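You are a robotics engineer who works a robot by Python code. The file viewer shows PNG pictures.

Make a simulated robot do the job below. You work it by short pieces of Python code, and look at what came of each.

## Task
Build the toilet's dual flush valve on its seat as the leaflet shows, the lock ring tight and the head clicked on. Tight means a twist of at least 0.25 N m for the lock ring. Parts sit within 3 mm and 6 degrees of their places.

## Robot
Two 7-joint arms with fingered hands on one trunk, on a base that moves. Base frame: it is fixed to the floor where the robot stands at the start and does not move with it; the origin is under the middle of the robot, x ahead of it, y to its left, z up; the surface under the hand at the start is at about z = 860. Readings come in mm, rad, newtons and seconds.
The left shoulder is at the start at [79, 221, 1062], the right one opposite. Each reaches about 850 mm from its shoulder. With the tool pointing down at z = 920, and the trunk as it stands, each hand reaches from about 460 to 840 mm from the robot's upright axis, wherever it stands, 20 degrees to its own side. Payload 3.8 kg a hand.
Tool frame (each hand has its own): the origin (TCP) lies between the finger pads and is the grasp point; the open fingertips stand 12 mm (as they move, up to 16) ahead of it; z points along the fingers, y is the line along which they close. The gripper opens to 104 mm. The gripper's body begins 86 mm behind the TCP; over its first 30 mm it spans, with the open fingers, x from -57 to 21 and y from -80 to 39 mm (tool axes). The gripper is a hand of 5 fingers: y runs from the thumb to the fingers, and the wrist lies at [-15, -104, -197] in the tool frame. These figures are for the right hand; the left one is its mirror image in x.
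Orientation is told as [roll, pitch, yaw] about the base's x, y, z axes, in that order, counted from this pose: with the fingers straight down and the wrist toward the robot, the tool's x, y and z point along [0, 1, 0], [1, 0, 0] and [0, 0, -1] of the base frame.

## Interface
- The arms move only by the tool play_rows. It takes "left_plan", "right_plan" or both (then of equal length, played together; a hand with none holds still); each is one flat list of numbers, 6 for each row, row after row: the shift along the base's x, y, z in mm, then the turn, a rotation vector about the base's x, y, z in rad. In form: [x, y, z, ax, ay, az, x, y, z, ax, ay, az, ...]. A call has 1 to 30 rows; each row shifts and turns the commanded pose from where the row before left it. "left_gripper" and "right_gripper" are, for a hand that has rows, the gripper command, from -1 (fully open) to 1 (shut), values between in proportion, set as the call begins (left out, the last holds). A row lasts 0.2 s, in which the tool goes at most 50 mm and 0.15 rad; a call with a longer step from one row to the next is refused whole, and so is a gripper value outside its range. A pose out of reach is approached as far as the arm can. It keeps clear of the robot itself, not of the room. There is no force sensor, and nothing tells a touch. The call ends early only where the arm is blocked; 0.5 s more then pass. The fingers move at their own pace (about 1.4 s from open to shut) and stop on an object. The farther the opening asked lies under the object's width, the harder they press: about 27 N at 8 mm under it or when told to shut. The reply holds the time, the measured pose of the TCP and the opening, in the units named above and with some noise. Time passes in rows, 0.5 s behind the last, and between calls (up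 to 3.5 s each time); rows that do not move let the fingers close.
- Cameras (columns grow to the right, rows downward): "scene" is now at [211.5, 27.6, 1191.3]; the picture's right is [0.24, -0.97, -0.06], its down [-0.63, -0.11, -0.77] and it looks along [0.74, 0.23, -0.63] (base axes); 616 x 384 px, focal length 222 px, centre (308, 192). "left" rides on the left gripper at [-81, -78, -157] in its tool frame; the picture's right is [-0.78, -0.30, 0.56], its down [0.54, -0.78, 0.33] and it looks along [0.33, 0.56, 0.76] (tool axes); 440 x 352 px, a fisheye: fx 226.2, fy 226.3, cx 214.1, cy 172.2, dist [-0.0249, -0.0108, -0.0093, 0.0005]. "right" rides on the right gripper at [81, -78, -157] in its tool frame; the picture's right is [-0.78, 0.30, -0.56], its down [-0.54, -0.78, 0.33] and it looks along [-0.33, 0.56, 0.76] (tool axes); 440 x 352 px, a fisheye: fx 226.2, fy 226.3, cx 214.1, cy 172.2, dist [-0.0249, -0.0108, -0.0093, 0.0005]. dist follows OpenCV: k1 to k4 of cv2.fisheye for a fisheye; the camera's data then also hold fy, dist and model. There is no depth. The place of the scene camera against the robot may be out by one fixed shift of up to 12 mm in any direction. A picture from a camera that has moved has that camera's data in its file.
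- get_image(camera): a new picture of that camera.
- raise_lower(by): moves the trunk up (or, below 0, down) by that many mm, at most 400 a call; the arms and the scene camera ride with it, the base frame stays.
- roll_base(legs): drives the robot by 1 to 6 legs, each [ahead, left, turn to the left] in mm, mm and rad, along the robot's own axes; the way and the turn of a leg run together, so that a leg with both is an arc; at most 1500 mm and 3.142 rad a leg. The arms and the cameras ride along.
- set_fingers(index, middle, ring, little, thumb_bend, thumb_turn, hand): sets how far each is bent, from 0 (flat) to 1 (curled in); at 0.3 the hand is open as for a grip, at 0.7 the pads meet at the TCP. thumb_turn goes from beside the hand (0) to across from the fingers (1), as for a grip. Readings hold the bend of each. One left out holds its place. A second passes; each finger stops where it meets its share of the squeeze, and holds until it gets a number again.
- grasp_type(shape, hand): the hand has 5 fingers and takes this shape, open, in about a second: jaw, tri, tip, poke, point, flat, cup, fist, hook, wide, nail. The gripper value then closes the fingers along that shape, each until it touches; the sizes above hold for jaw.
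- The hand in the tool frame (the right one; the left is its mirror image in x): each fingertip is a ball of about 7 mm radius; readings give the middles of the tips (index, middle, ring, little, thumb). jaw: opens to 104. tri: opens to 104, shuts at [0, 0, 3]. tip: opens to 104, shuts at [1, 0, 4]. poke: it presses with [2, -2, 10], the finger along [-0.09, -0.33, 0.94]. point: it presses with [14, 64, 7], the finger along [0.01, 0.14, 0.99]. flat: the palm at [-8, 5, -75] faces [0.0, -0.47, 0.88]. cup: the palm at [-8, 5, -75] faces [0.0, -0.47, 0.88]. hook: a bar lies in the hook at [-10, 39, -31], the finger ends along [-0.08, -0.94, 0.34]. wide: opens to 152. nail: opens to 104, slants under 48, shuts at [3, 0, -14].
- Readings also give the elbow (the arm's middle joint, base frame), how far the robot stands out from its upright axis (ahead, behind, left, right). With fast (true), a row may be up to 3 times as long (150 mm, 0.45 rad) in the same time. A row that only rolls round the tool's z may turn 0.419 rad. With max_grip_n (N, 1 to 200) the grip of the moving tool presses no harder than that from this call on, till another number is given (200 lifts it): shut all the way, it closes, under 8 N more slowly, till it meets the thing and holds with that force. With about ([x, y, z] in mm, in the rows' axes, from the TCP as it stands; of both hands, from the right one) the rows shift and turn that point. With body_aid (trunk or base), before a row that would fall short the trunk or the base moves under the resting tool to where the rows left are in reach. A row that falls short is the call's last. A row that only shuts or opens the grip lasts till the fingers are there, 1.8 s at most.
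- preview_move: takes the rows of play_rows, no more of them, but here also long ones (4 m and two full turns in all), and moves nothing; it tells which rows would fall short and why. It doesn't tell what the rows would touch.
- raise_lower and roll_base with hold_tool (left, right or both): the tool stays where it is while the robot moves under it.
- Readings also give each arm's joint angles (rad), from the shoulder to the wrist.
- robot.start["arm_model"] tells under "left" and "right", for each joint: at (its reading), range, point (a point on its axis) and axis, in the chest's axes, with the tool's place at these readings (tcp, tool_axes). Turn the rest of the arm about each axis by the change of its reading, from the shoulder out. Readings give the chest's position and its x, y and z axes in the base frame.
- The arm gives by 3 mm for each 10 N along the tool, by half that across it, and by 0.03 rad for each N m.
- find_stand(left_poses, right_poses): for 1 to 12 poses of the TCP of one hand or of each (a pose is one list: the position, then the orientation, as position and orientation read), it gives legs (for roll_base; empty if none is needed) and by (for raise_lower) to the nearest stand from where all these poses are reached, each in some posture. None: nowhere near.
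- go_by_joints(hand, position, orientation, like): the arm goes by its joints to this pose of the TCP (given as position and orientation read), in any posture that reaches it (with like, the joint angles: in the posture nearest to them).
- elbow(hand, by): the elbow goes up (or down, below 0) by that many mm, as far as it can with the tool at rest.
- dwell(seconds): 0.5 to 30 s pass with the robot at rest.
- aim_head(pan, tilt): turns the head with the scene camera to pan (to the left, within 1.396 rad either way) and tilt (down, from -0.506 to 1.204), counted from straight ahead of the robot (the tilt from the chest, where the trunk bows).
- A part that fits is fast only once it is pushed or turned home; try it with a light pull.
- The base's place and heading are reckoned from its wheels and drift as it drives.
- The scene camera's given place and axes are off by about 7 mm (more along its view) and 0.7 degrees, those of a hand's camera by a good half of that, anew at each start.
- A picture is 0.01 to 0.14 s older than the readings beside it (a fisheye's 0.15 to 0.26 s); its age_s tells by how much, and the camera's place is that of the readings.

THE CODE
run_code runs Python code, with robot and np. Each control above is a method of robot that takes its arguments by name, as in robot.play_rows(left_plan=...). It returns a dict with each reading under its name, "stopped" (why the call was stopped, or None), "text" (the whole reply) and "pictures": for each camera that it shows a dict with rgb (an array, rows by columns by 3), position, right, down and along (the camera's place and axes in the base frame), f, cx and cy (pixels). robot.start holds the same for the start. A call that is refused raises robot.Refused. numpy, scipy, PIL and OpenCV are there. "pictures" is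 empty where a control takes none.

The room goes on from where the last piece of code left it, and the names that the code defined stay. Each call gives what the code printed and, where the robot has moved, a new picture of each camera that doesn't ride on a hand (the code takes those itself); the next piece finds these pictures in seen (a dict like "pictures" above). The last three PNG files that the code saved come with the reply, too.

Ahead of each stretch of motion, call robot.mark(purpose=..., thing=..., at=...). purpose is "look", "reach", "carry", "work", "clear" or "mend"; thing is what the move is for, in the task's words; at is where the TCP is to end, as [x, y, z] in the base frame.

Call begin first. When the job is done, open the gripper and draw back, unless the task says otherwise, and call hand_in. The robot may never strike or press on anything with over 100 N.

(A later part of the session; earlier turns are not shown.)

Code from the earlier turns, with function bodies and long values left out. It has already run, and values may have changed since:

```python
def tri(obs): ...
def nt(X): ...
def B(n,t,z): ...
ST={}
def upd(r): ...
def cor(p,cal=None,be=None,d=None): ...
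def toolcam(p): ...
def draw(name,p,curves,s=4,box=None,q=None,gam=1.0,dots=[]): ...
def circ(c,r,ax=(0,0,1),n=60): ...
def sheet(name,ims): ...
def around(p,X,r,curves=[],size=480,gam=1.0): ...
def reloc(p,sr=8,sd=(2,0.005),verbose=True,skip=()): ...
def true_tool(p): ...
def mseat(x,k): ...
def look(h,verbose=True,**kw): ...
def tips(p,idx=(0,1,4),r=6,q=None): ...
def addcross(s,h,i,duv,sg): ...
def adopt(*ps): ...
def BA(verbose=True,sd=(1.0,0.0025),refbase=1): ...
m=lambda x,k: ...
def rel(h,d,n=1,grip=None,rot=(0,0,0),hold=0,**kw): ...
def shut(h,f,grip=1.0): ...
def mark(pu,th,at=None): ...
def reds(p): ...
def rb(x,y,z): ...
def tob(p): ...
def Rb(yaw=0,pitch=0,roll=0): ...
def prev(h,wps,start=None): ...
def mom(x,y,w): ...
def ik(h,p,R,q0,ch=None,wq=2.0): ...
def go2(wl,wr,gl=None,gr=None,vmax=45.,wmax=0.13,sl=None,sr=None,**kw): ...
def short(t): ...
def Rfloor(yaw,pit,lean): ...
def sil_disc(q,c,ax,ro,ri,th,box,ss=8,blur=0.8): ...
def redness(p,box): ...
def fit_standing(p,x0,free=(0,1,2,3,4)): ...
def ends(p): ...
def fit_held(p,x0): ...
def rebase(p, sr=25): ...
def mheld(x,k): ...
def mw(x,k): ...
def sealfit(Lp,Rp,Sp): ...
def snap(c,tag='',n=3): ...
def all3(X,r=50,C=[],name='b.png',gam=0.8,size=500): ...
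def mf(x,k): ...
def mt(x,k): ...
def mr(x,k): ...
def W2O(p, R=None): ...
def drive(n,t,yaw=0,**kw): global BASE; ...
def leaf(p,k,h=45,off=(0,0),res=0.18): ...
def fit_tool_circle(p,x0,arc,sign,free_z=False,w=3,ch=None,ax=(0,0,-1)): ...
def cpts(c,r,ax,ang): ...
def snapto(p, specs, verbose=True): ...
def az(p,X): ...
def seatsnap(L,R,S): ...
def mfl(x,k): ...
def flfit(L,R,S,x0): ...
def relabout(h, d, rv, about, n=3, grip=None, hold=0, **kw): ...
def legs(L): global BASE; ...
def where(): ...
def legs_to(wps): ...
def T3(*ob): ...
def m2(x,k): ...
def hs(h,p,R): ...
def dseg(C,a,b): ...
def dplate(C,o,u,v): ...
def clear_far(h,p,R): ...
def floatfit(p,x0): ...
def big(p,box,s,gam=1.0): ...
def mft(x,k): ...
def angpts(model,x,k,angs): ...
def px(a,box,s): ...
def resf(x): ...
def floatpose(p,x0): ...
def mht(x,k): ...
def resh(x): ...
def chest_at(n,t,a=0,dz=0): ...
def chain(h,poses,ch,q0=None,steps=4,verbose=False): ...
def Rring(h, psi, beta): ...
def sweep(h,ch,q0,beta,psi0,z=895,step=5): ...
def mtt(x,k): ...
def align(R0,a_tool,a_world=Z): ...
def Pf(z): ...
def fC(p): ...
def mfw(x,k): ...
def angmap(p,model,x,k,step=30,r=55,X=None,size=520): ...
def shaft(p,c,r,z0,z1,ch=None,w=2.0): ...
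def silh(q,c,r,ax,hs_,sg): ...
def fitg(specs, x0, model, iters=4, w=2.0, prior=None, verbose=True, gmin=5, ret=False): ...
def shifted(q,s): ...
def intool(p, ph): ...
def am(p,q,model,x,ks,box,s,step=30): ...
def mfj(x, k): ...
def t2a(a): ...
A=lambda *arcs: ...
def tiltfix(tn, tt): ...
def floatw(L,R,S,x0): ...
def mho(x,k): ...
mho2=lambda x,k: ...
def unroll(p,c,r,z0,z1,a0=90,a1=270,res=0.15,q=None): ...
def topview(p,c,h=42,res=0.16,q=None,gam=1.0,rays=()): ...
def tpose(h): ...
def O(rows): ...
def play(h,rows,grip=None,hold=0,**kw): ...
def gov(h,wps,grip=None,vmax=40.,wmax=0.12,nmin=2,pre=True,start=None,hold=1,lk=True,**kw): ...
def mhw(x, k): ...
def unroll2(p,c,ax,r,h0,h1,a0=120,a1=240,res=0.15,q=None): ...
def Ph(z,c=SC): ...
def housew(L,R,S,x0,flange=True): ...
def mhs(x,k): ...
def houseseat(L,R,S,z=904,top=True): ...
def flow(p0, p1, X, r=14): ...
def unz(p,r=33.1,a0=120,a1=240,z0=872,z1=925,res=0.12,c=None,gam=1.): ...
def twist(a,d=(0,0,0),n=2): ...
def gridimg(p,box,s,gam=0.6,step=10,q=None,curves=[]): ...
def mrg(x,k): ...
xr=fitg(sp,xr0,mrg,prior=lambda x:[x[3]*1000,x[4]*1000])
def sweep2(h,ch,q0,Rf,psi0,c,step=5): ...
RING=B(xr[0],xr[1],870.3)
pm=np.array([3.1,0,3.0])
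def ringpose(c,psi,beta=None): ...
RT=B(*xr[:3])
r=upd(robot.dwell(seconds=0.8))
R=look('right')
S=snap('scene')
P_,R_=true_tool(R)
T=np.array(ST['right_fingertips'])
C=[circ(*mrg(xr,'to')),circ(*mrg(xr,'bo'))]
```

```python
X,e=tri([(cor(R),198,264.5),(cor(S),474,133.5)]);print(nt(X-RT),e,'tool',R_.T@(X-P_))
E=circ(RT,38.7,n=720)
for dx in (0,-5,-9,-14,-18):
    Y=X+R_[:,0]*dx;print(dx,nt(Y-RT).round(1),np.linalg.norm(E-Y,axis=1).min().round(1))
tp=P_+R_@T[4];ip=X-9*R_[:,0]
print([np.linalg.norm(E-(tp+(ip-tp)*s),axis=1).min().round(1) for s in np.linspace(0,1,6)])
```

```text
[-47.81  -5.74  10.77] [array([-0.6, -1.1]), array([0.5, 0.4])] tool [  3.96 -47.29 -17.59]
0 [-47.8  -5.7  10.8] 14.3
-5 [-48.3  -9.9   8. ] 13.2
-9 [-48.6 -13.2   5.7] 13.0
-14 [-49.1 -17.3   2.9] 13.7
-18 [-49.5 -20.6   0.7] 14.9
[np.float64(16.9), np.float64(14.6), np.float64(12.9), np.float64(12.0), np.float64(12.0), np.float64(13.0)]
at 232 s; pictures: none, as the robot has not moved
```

```python
play('right',[np.r_[B(0.5,0,1),0,0,0]]*2,hold=2,max_grip_n=27)
print(ST['right_fingertips'],ST['right_bend'],ST['right_opening'])
R=look('right');S=snap('scene');reloc(S)
sheet('a.png',[around(p,RING+[0,0,10],90,[circ(*mrg(xr,'to'))],750,0.7) for p in (R,S)])
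```

```text
[[6.4, 35.9, 5.3], [-9.5, 105.6, -19.0], [-32.9, 98.4, -23.7], [-52.9, 76.9, -36.8], [7.6, -56.7, 1.8]] [0.47, 0.0, 0.0, 0.0, 0.33, 1.0] 77.8
reloc 210 right 4 / 6 med 0.19 d ntz [ 1.29 -0.6   0.84] mrad [-0.62  3.45  0.53]
  true right [ 440.83 -444.43  873.83] rpy [34.    2.19 -5.61]
reloc 211 scene 16 / 16 med 0.07 d ntz [ 0.13  1.26 -0.89] mrad [-0.42 -1.77 -0.58]
at 233 s; pictures: scene, a.png
```

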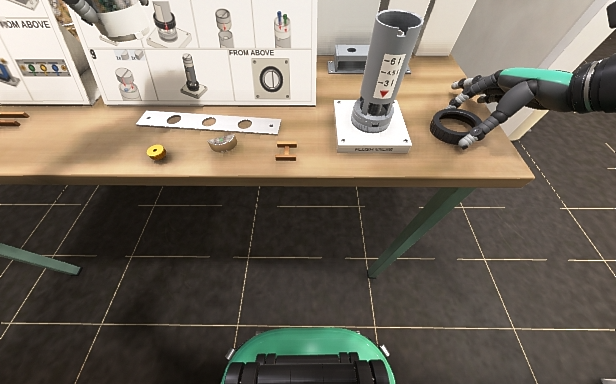

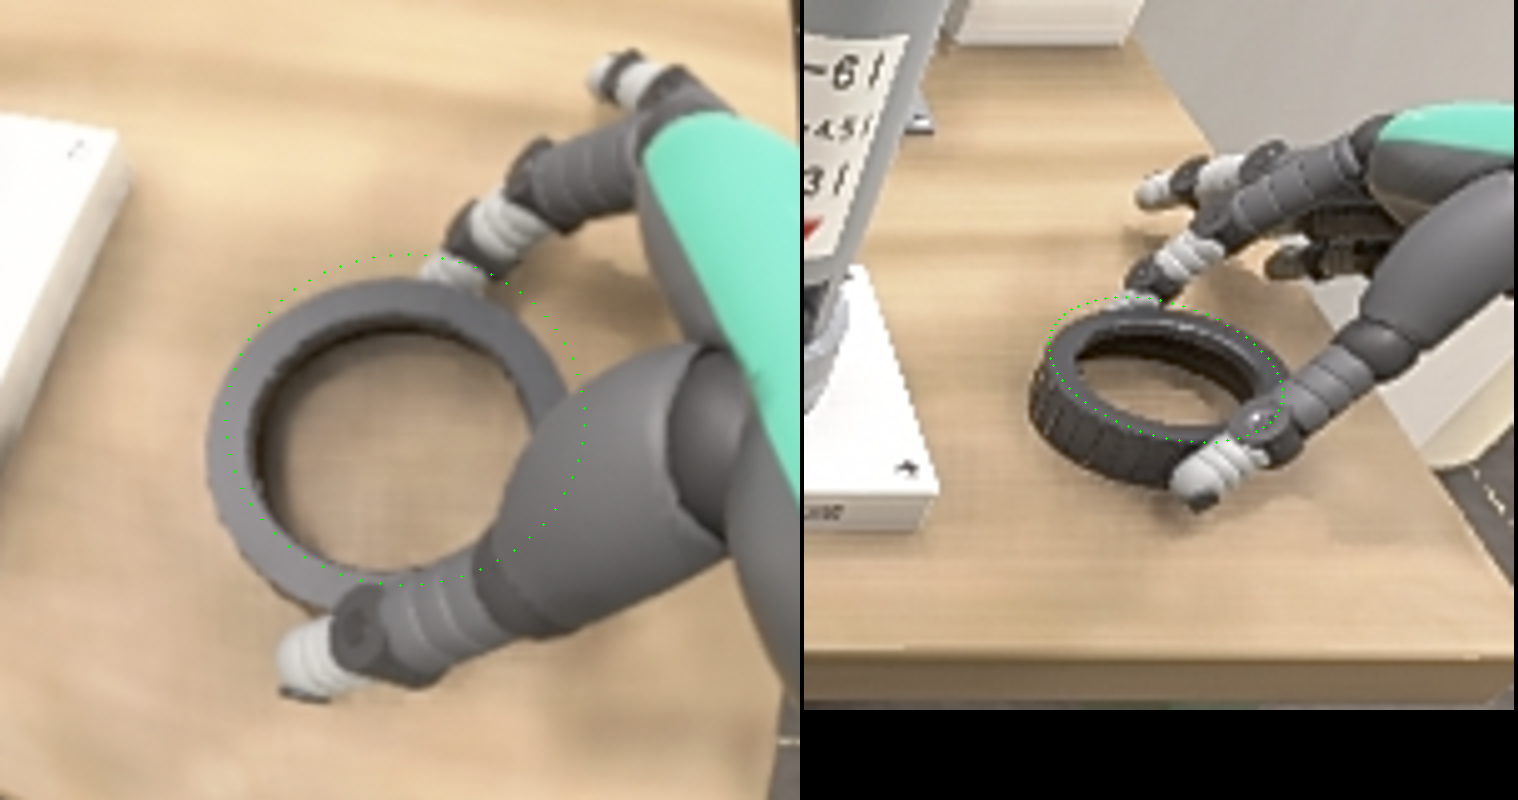

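```python
upd(robot.set_fingers(hand='right',thumb_bend=0.46,thumb_turn=1.0));print(ST['right_fingertips'],ST['right_bend'],ST['right_opening'])
R=look('right');S=snap('scene');reloc(S)
sheet('a.png',[around(p,RING+[0,0,10],90,[circ(*mrg(xr,'to'))],750,0.7) for p in (R,S)])
```

```text
[[6.3, 37.0, 4.0], [-9.5, 105.6, -19.0], [-32.9, 98.4, -23.7], [-52.9, 76.9, -36.8], [7.6, -56.7, 1.8]] [0.47, 0.0, 0.0, 0.0, 0.33, 1.0] 78.8
reloc 212 right 4 / 6 med 0.15 d ntz [ 1.23 -0.62  0.97] mrad [-0.63  2.13  0.91]
  true right [ 440.87 -444.4   873.94] rpy [34.    2.13 -5.59]
reloc 213 scene 16 / 16 med 0.07 d ntz [ 0.18  1.27 -0.79] mrad [-0.45 -1.71 -0.56]
at 234 s; pictures: scene, a.png
```

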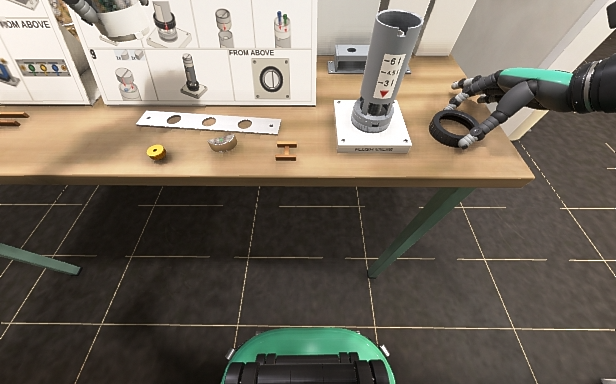

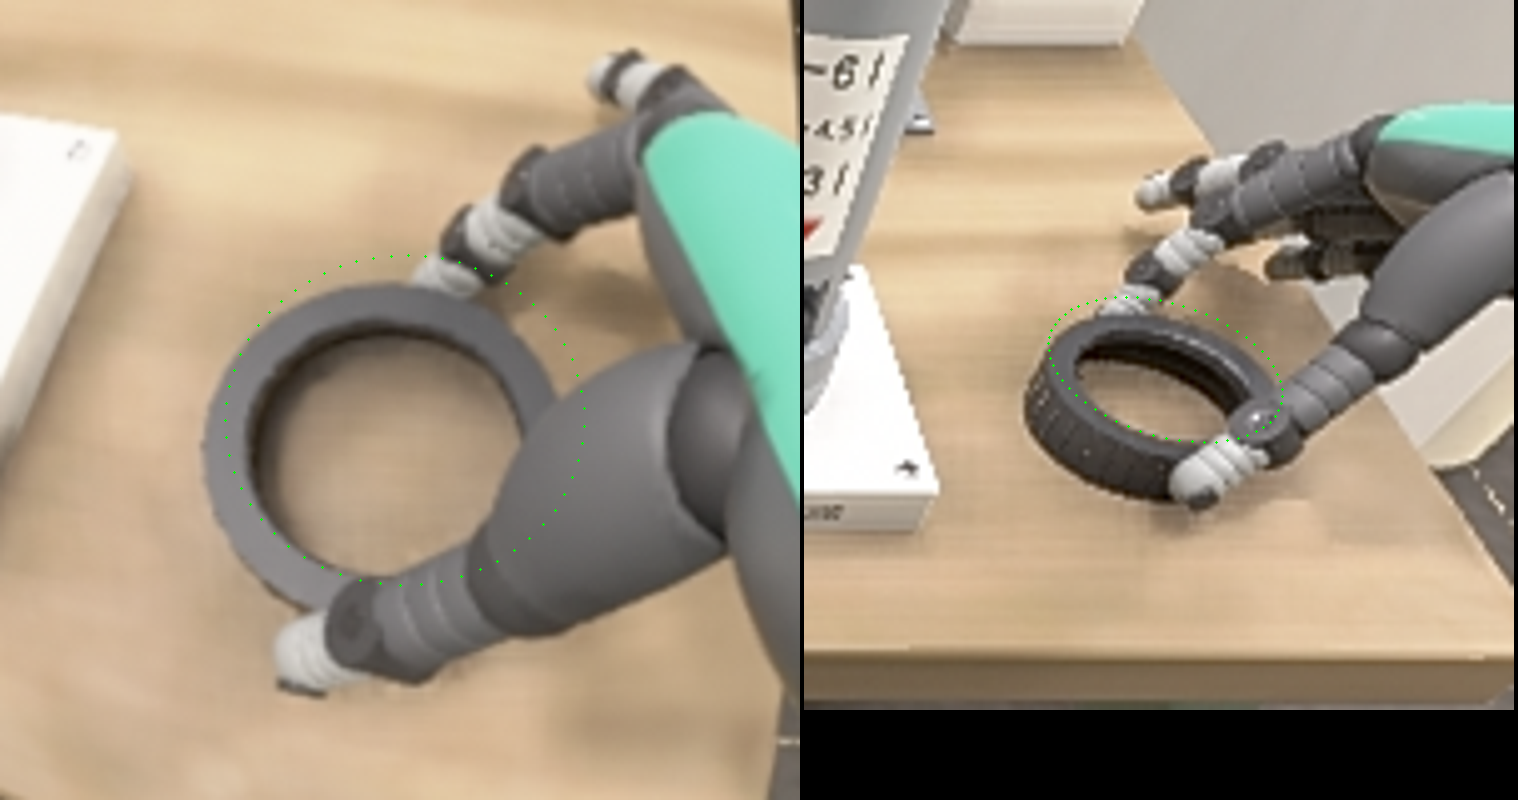

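```python
mark('mend','lock ring',RING+B(-8,0,2))
upd(robot.set_fingers(hand='right',index=0.34,thumb_bend=0.26,thumb_turn=1.0));print(ST['right_fingertips'],ST['right_bend'],ST['right_opening'])
R=look('right');S=snap('scene');reloc(S)
def ringS(S,x0,R=None):
    sp=[(S,'to',dict(arc=[(250,330),(20,70)],sign=1,ch=(1,0,0),w=3)),(S,'bo',dict(arc=(70,165),sign=1,w=3)),(S,'to',dict(arc=(90,160),sign=-1)),(S,'ti',dict(arc=(100,190),sign=-1,ch=(1,0,0),w=3))]
    if R is not None: sp+=[(R,'to',dict(arc=(15,150),sign=1,ch=(1,0,0),w=3)),(R,'ti',dict(arc=(330,520),sign=1,w=3))]
    return fitg(sp,x0,mrg,prior=lambda x:[x[3]*1000,x[4]*1000,(x[2]-878.7)*10,(x[5]-38.6)*10,(x[6]-29.6)*10,(x[7]-19.3)*10])
xr2=ringS(S,np.r_[431,-438.5,xr[2:]],R)
sheet('a.png',[around(p,RING+[0,0,10],90,[circ(*mrg(xr2,'to'))],750,0.7) for p in (R,S)])
```

```text
[[5.5, 54.2, 3.5], [-9.5, 105.6, -19.0], [-32.9, 98.4, -23.7], [-52.9, 76.9, -36.8], [-0.5, -63.8, 0.1]] [0.34, 0.0, 0.0, 0.0, 0.23, 1.0] 102.3
reloc 214 right 4 / 6 med 0.16 d ntz [ 1.13 -0.37  0.4 ] mrad [-0.36  1.15  1.83]
  true right [ 441.   -444.03  873.53] rpy [34.03  2.08 -5.53]
reloc 215 scene 16 / 16 med 0.08 d ntz [ 0.19  1.24 -0.84] mrad [-0.38 -1.64 -0.48]
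 fit [ 432.19 -437.24  878.79   -0.     -0.     38.6    29.54   19.3 ] s:to(26,+0.00,0.12) s:bo(19,-0.00,0.12) s:to(14,+0.12,0.25) s:ti(18,-0.00,0.12) r:to(27,-0.00,0.13) r:ti(38,-0.00,0.13)
at 235 s; pictures: scene, a.png
```

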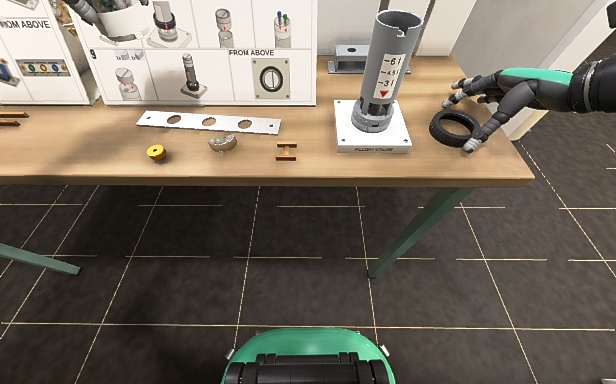

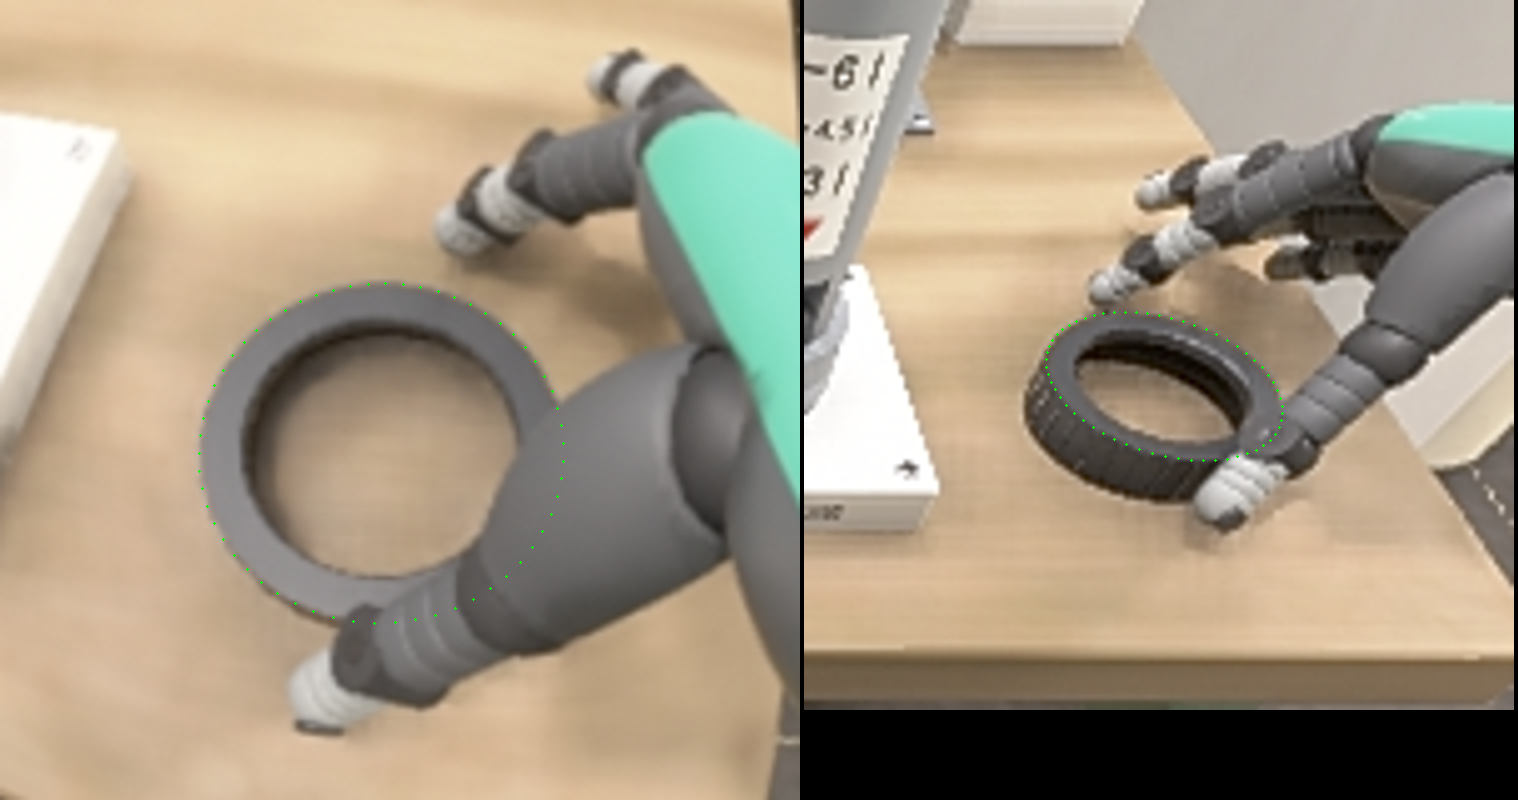

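```python
RING=B(xr2[0],xr2[1],872.0);RT=B(*xr2[:3])
snapto(R,[(RT,38.6,dict(sign=1,ch=(1,0,0),arc=(310,350))),(RT,38.6,dict(sign=1,ch=(1,0,0),arc=(20,150))),(RT,29.55,dict(sign=1,arc=(320,520)))])
P_,R_=true_tool(R);print('pinch mid',nt(P_+R_@pm-RING))
d=RING+B(1.5,0,0)-(P_+R_@pm);play('right',[np.r_[d/2,0,0,0]]*2,max_grip_n=200)
upd(robot.set_fingers(hand='right',index=0.44,thumb_bend=0.46,thumb_turn=1.0));print(ST['right_fingertips'],ST['right_bend'],ST['right_opening'])
R=look('right');S=snap('scene');reloc(S)
P_,R_=true_tool(R);T=np.array(ST['right_fingertips']);print([nt(P_+R_@t-RT).round(1) for t in T])
sheet('a.png',[around(p,RING+[0,0,10],90,[circ(*mrg(xr2,'to'))],750,0.7) for p in (R,S)])
```

```text
snap right [-0.15 -0.09  0.21] 74 0.17
pinch mid [ 9.04 -2.66  1.  ]
[[5.5, 54.2, 3.5], [-9.5, 105.6, -19.0], [-32.9, 98.4, -23.7], [-52.9, 76.9, -36.8], [-2.1, -51.0, 3.1]] [0.34, 0.0, 0.0, 0.0, 0.32, 1.0] 90.7
reloc 216 right 4 / 5 med 0.12 d ntz [ 0.62  1.36 -0.72] mrad [-0.19  5.45 -0.27]
  true right [ 433.38 -441.62  872.48] rpy [34.    2.11 -5.57]
reloc 217 scene 16 / 16 med 0.08 d ntz [ 0.15  1.21 -0.89] mrad [-0.28 -1.74 -0.49]
[array([55.7, -3.2, -8.1]), array([104.8, -33.1,   0.2]), array([ 95.2, -54.3,  -8.7]), array([ 71.5, -76. ,  -8.2]), array([-49.7,   0.6,  -8.2])]
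at 237 s; pictures: scene, a.png
```

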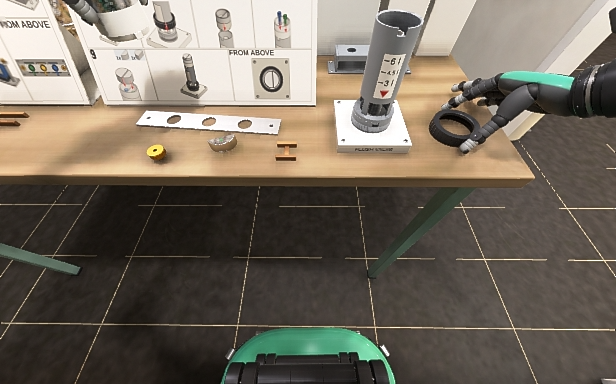

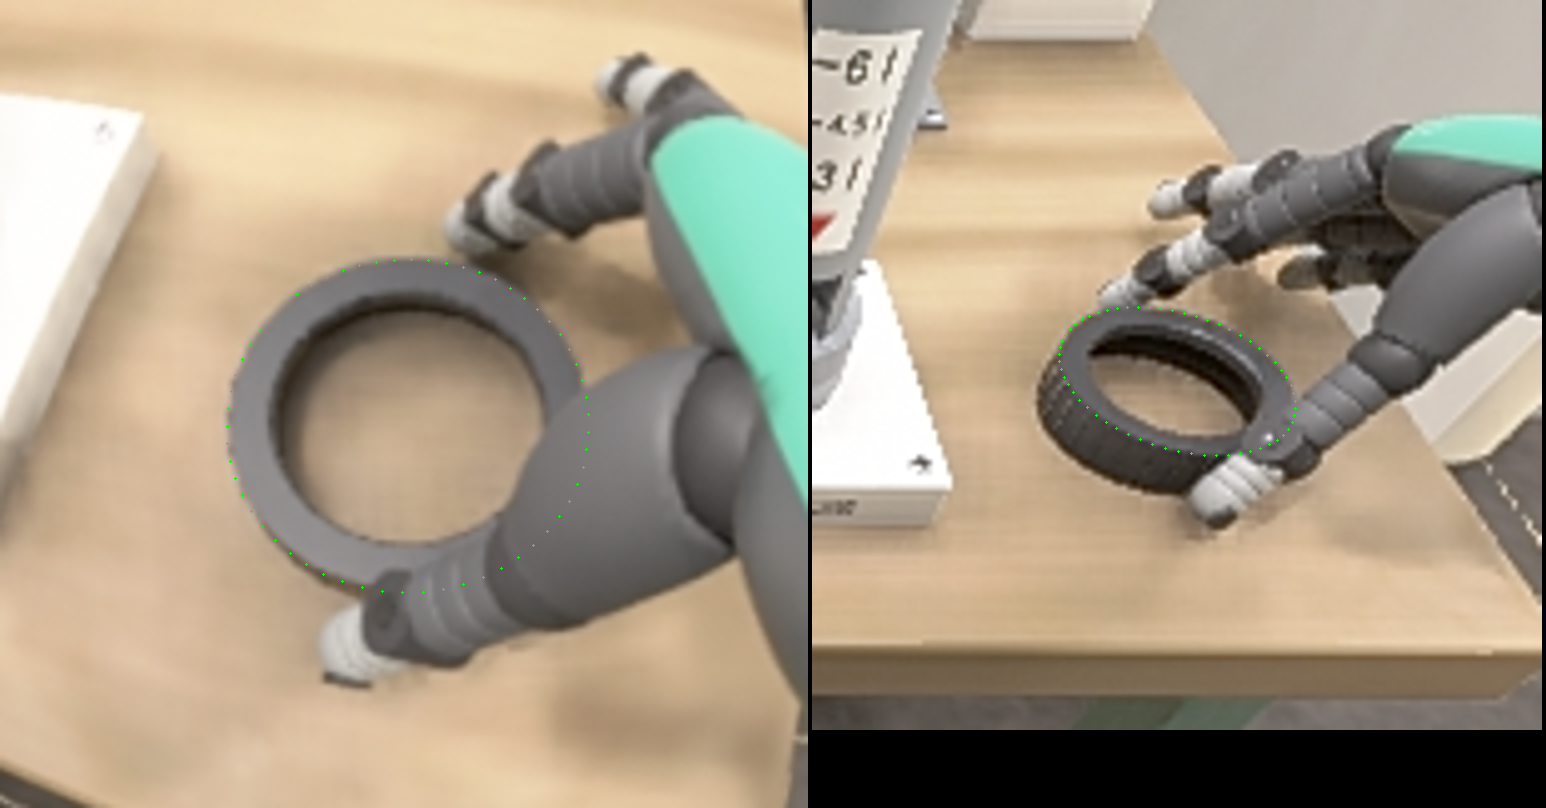

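```python
r=upd(robot.dwell(seconds=1.2))
print(ST['right_fingertips'],ST['right_bend'],ST['right_opening'])
R=look('right');S=snap('scene');reloc(S)
P_,R_=true_tool(R);T=np.array(ST['right_fingertips']);print([nt(P_+R_@t-RT).round(1) for t in T])
sheet('a.png',[around(p,RING+[0,0,10],90,[circ(*mrg(xr2,'to'))],750,0.7) for p in (R,S)])
```

```text
[[5.5, 54.2, 3.5], [-9.5, 105.6, -19.0], [-32.9, 98.4, -23.7], [-52.9, 76.9, -36.8], [-2.1, -51.0, 3.1]] [0.34, 0.0, 0.0, 0.0, 0.32, 1.0] 89.7
reloc 218 right 4 / 5 med 0.19 d ntz [-0.06  2.81 -2.97] mrad [ 1.18 -5.    3.21]
  true right [ 434.48 -439.63  870.91] rpy [34.15  1.53 -5.36]
reloc 219 scene 16 / 16 med 0.08 d ntz [ 0.16  1.21 -0.89] mrad [-0.29 -1.73 -0.46]
[array([56.8, -1. , -9.1]), array([105.9, -30.7,  -0.3]), array([ 96.5, -51.9,  -9.4]), array([ 72.8, -73.7,  -9.2]), array([-48.6,   2.4, -10.3])]
at 239 s; pictures: scene, a.png
```

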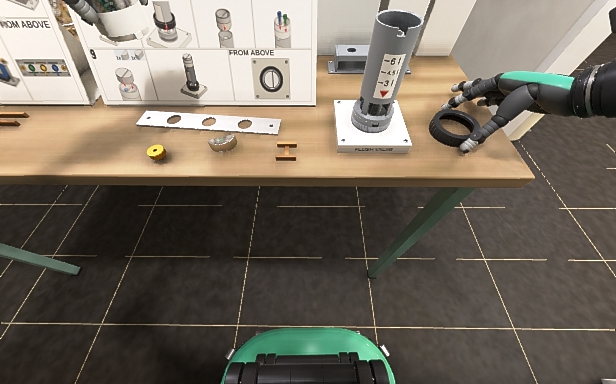

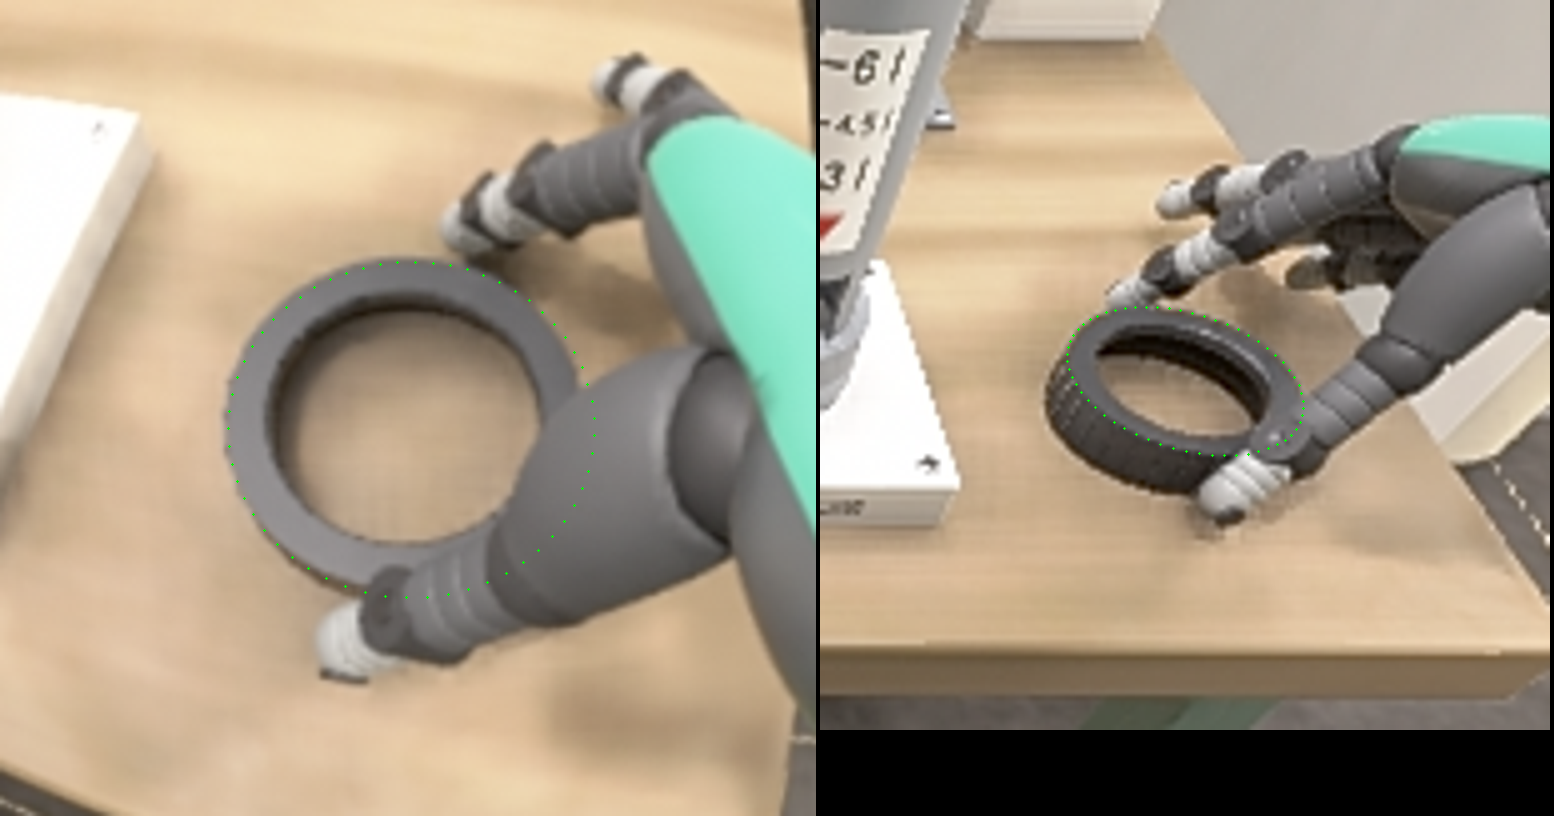

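```python
play('right',[np.r_[B(-1.0,-0.5,1.25),0,0,0]]*2,max_grip_n=200)
print(ST['right_fingertips'],ST['right_bend'],ST['right_opening'])
upd(robot.set_fingers(hand='right',index=0.44,thumb_bend=0.46,thumb_turn=1.0));print(ST['right_fingertips'],ST['right_bend'],ST['right_opening'])
R=look('right');S=snap('scene');reloc(S)
P_,R_=true_tool(R);T=np.array(ST['right_fingertips']);print([nt(P_+R_@t-RT).round(1) for t in T])
sheet('a.png',[around(p,RING+[0,0,10],90,[circ(*mrg(xr2,'to'))],750,0.7) for p in (R,S)])
```

```text
[[5.5, 54.2, 3.5], [-9.5, 105.6, -19.0], [-32.9, 98.4, -23.7], [-52.9, 76.9, -36.8], [-2.1, -51.0, 3.1]] [0.34, 0.0, 0.0, 0.0, 0.32, 1.0] 89.7
[[5.5, 54.2, 3.5], [-9.5, 105.6, -19.0], [-32.9, 98.4, -23.7], [-52.9, 76.9, -36.8], [-2.1, -51.0, 3.1]] [0.34, 0.0, 0.0, 0.0, 0.32, 1.0] 90.2
reloc 220 right 5 / 6 med 0.3 d ntz [-0.42  1.26 -0.83] mrad [ 2.05 -5.12  5.19]
  true right [ 432.93 -441.08  873.92] rpy [34.18  1.64 -5.27]
reloc 221 scene 16 / 16 med 0.07 d ntz [ 0.15  1.24 -0.91] mrad [-0.28 -1.77 -0.53]
[array([55.3, -2.3, -6.2]), array([104.4, -32. ,   2.5]), array([ 95. , -53.2,  -6.6]), array([ 71.4, -75.1,  -6.3]), array([-50.1,   0.9,  -7.2])]
at 240 s; pictures: scene, a.png
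```

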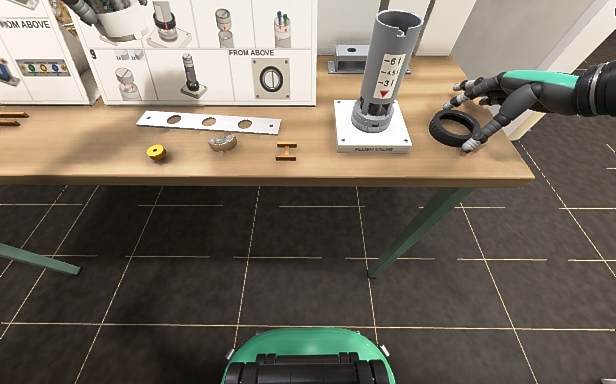

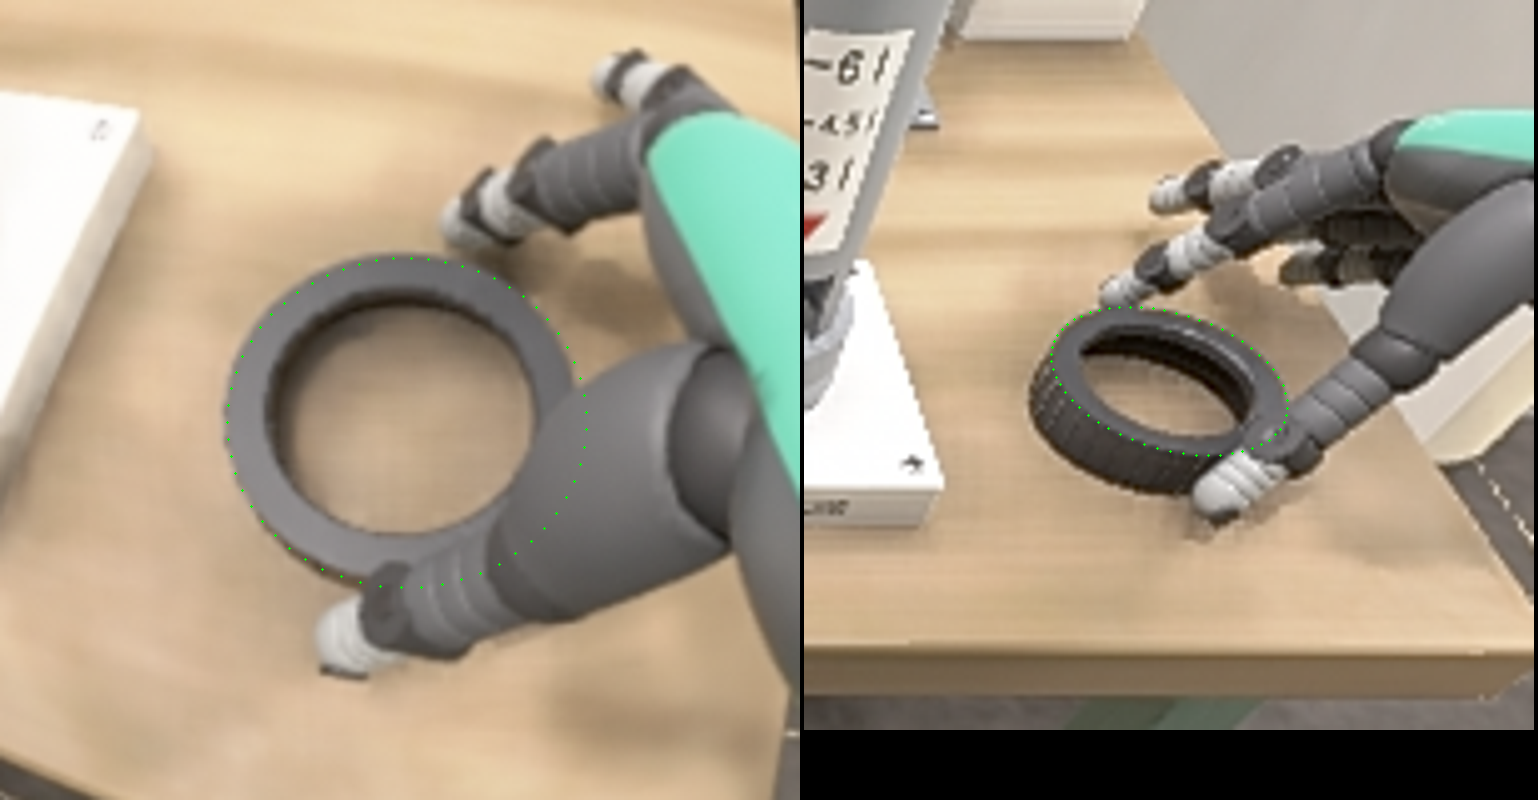

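```python
r=upd(robot.set_fingers(hand='right',index=0.42));print(r['text'][:200]);print(ST['right_fingertips'],ST['right_bend'],ST['right_opening'])
if ST['right_fingertips'][0][1]<49:
    r=upd(robot.set_fingers(hand='right',thumb_bend=0.5));print(ST['right_fingertips'],ST['right_bend'],ST['right_opening'])
R=look('right');S=snap('scene');reloc(S)
sheet('a.png',[around(p,RING+[0,0,10],90,[circ(*mrg(xr2,'to'))],750,0.7) for p in (R,S)])
```

```text
clock: 241.5
left_position: [433.2, 175.5, 1048.1]
left_orientation: [-0.003, 0.008, -0.13]
left_opening: 45.6
left_shape: jaw
left_bend: [0.51, 0.5, 0.57, 0.56, 0.55, 1.0]
left_fingertips: [[-6.1, 32
[[5.9, 45.1, 4.3], [-9.5, 105.6, -19.0], [-32.9, 98.4, -23.7], [-52.9, 76.9, -36.8], [-2.1, -51.0, 3.1]] [0.4, 0.0, 0.0, 0.0, 0.33, 1.0] 81.4
[[6.3, 43.8, 4.6], [-9.5, 105.6, -19.0], [-32.9, 98.4, -23.7], [-52.9, 76.9, -36.8], [2.2, -48.2, 3.3]] [0.41, 0.0, 0.0, 0.0, 0.33, 1.0] 78.2
reloc 222 right 4 / 6 med 0.3 d ntz [-0.13  1.81 -0.91] mrad [ 1.58 -4.61  5.3 ]
  true right [ 433.11 -440.61  873.8 ] rpy [34.15  1.66 -5.26]
reloc 223 scene 16 / 16 med 0.08 d ntz [ 0.16  1.24 -0.89] mrad [-0.28 -1.72 -0.55]
at 243 s; pictures: scene, a.png
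```

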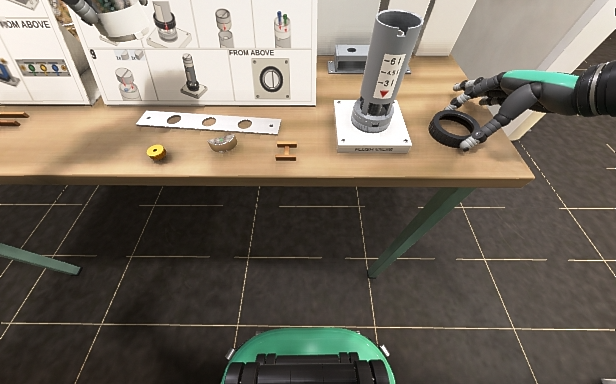

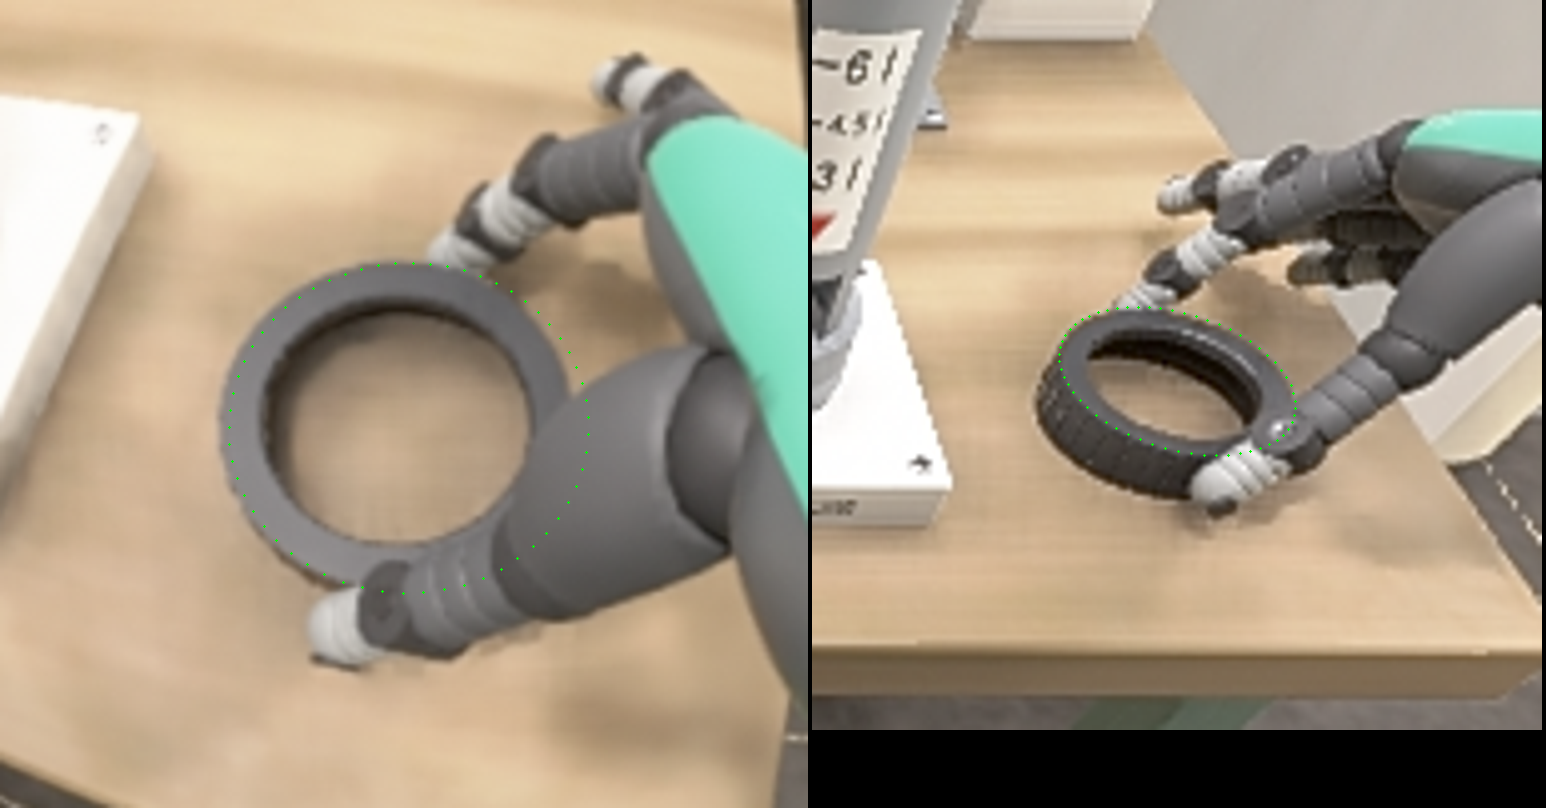

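```python
mark('carry','lock ring',B(440,-288,903))
play('right',[np.r_[0,0,z,0,0,0] for z in (4,8,10,8)],hold=2)
print(ST['right_fingertips'],ST['right_bend'],ST['right_opening'])
R0p=R
R=look('right');S=snap('scene');reloc(S)
sheet('a.png',[around(p,RING+[0,0,35],90,[circ(*mrg(xr2,'to')),circ(RT+[0,0,30],38.6)],750,0.7) for p in (R,S)])
sheet('b.png',[big(R0p,(140,140,280,290),5),big(R,(140,140,280,290),5)])
```

```text
[[6.3, 43.8, 4.6], [-9.5, 105.6, -19.0], [-32.9, 98.4, -23.7], [-52.9, 76.9, -36.8], [1.2, -49.1, 3.0]] [0.41, 0.0, 0.0, 0.0, 0.33, 1.0] 78.3
reloc 224 right 5 / 7 med 0.11 d ntz [ 0.29  1.12 -1.19] mrad [-1.89 -0.68 -0.89]
  true right [ 431.57 -442.68  904.97] rpy [33.97  1.96 -5.59]
reloc 225 scene 16 / 16 med 0.07 d ntz [ 0.2   1.28 -0.71] mrad [-0.42 -1.53 -0.54]
at 244 s; pictures: scene, a.png, b.png
```

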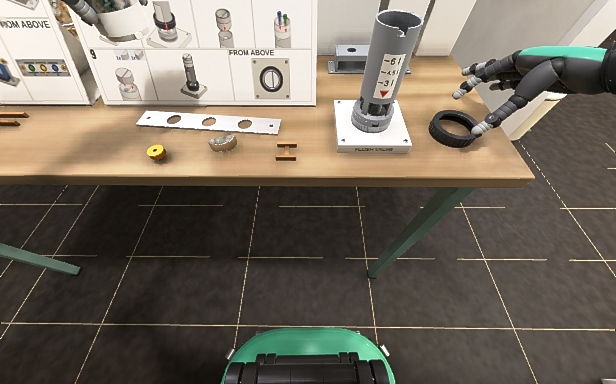

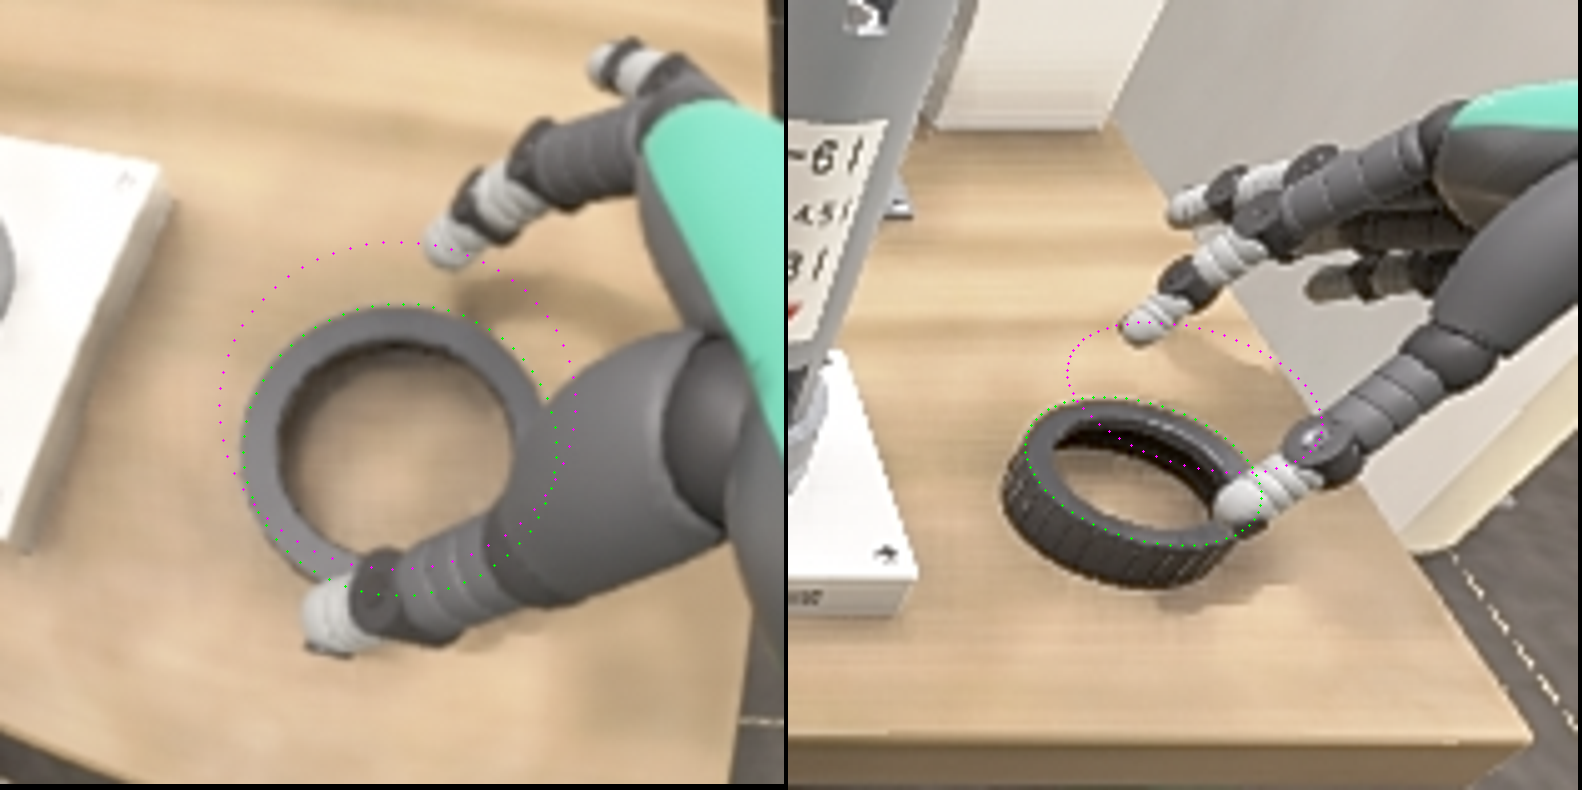

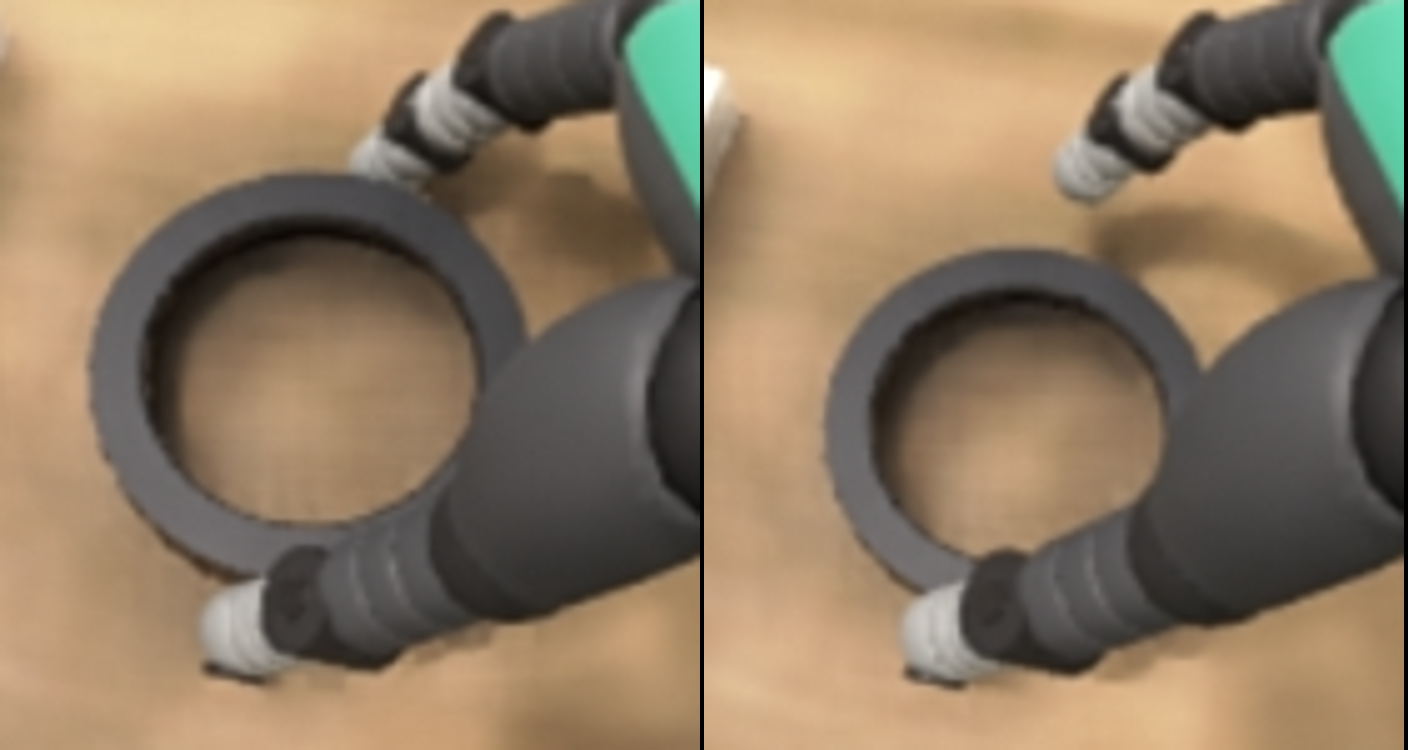

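```python
qR_=toolcam(R);qS_=intool(S,R)
def cyl(beta,off=0,hs_=(0,32,64,96,128),r=28):
    b=np.radians(beta);up=np.array([np.sin(b),0,-np.cos(b)]);u=np.array([np.cos(b),0,np.sin(b)]);c=np.array([0,0,3.5])+off*u
    return [circ(c+up*h,r,up,90) for h in hs_]
sheet('a.png',[draw(None,R,cyl(b),3,(100,60,360,300),qR_,0.7) for b in (26,32)])
sheet('b.png',[draw(None,S,cyl(b),4,(420,0,616,150),qS_,0.7) for b in (26,32)])
```

```text
at 244 s; pictures: a.png, b.png
```

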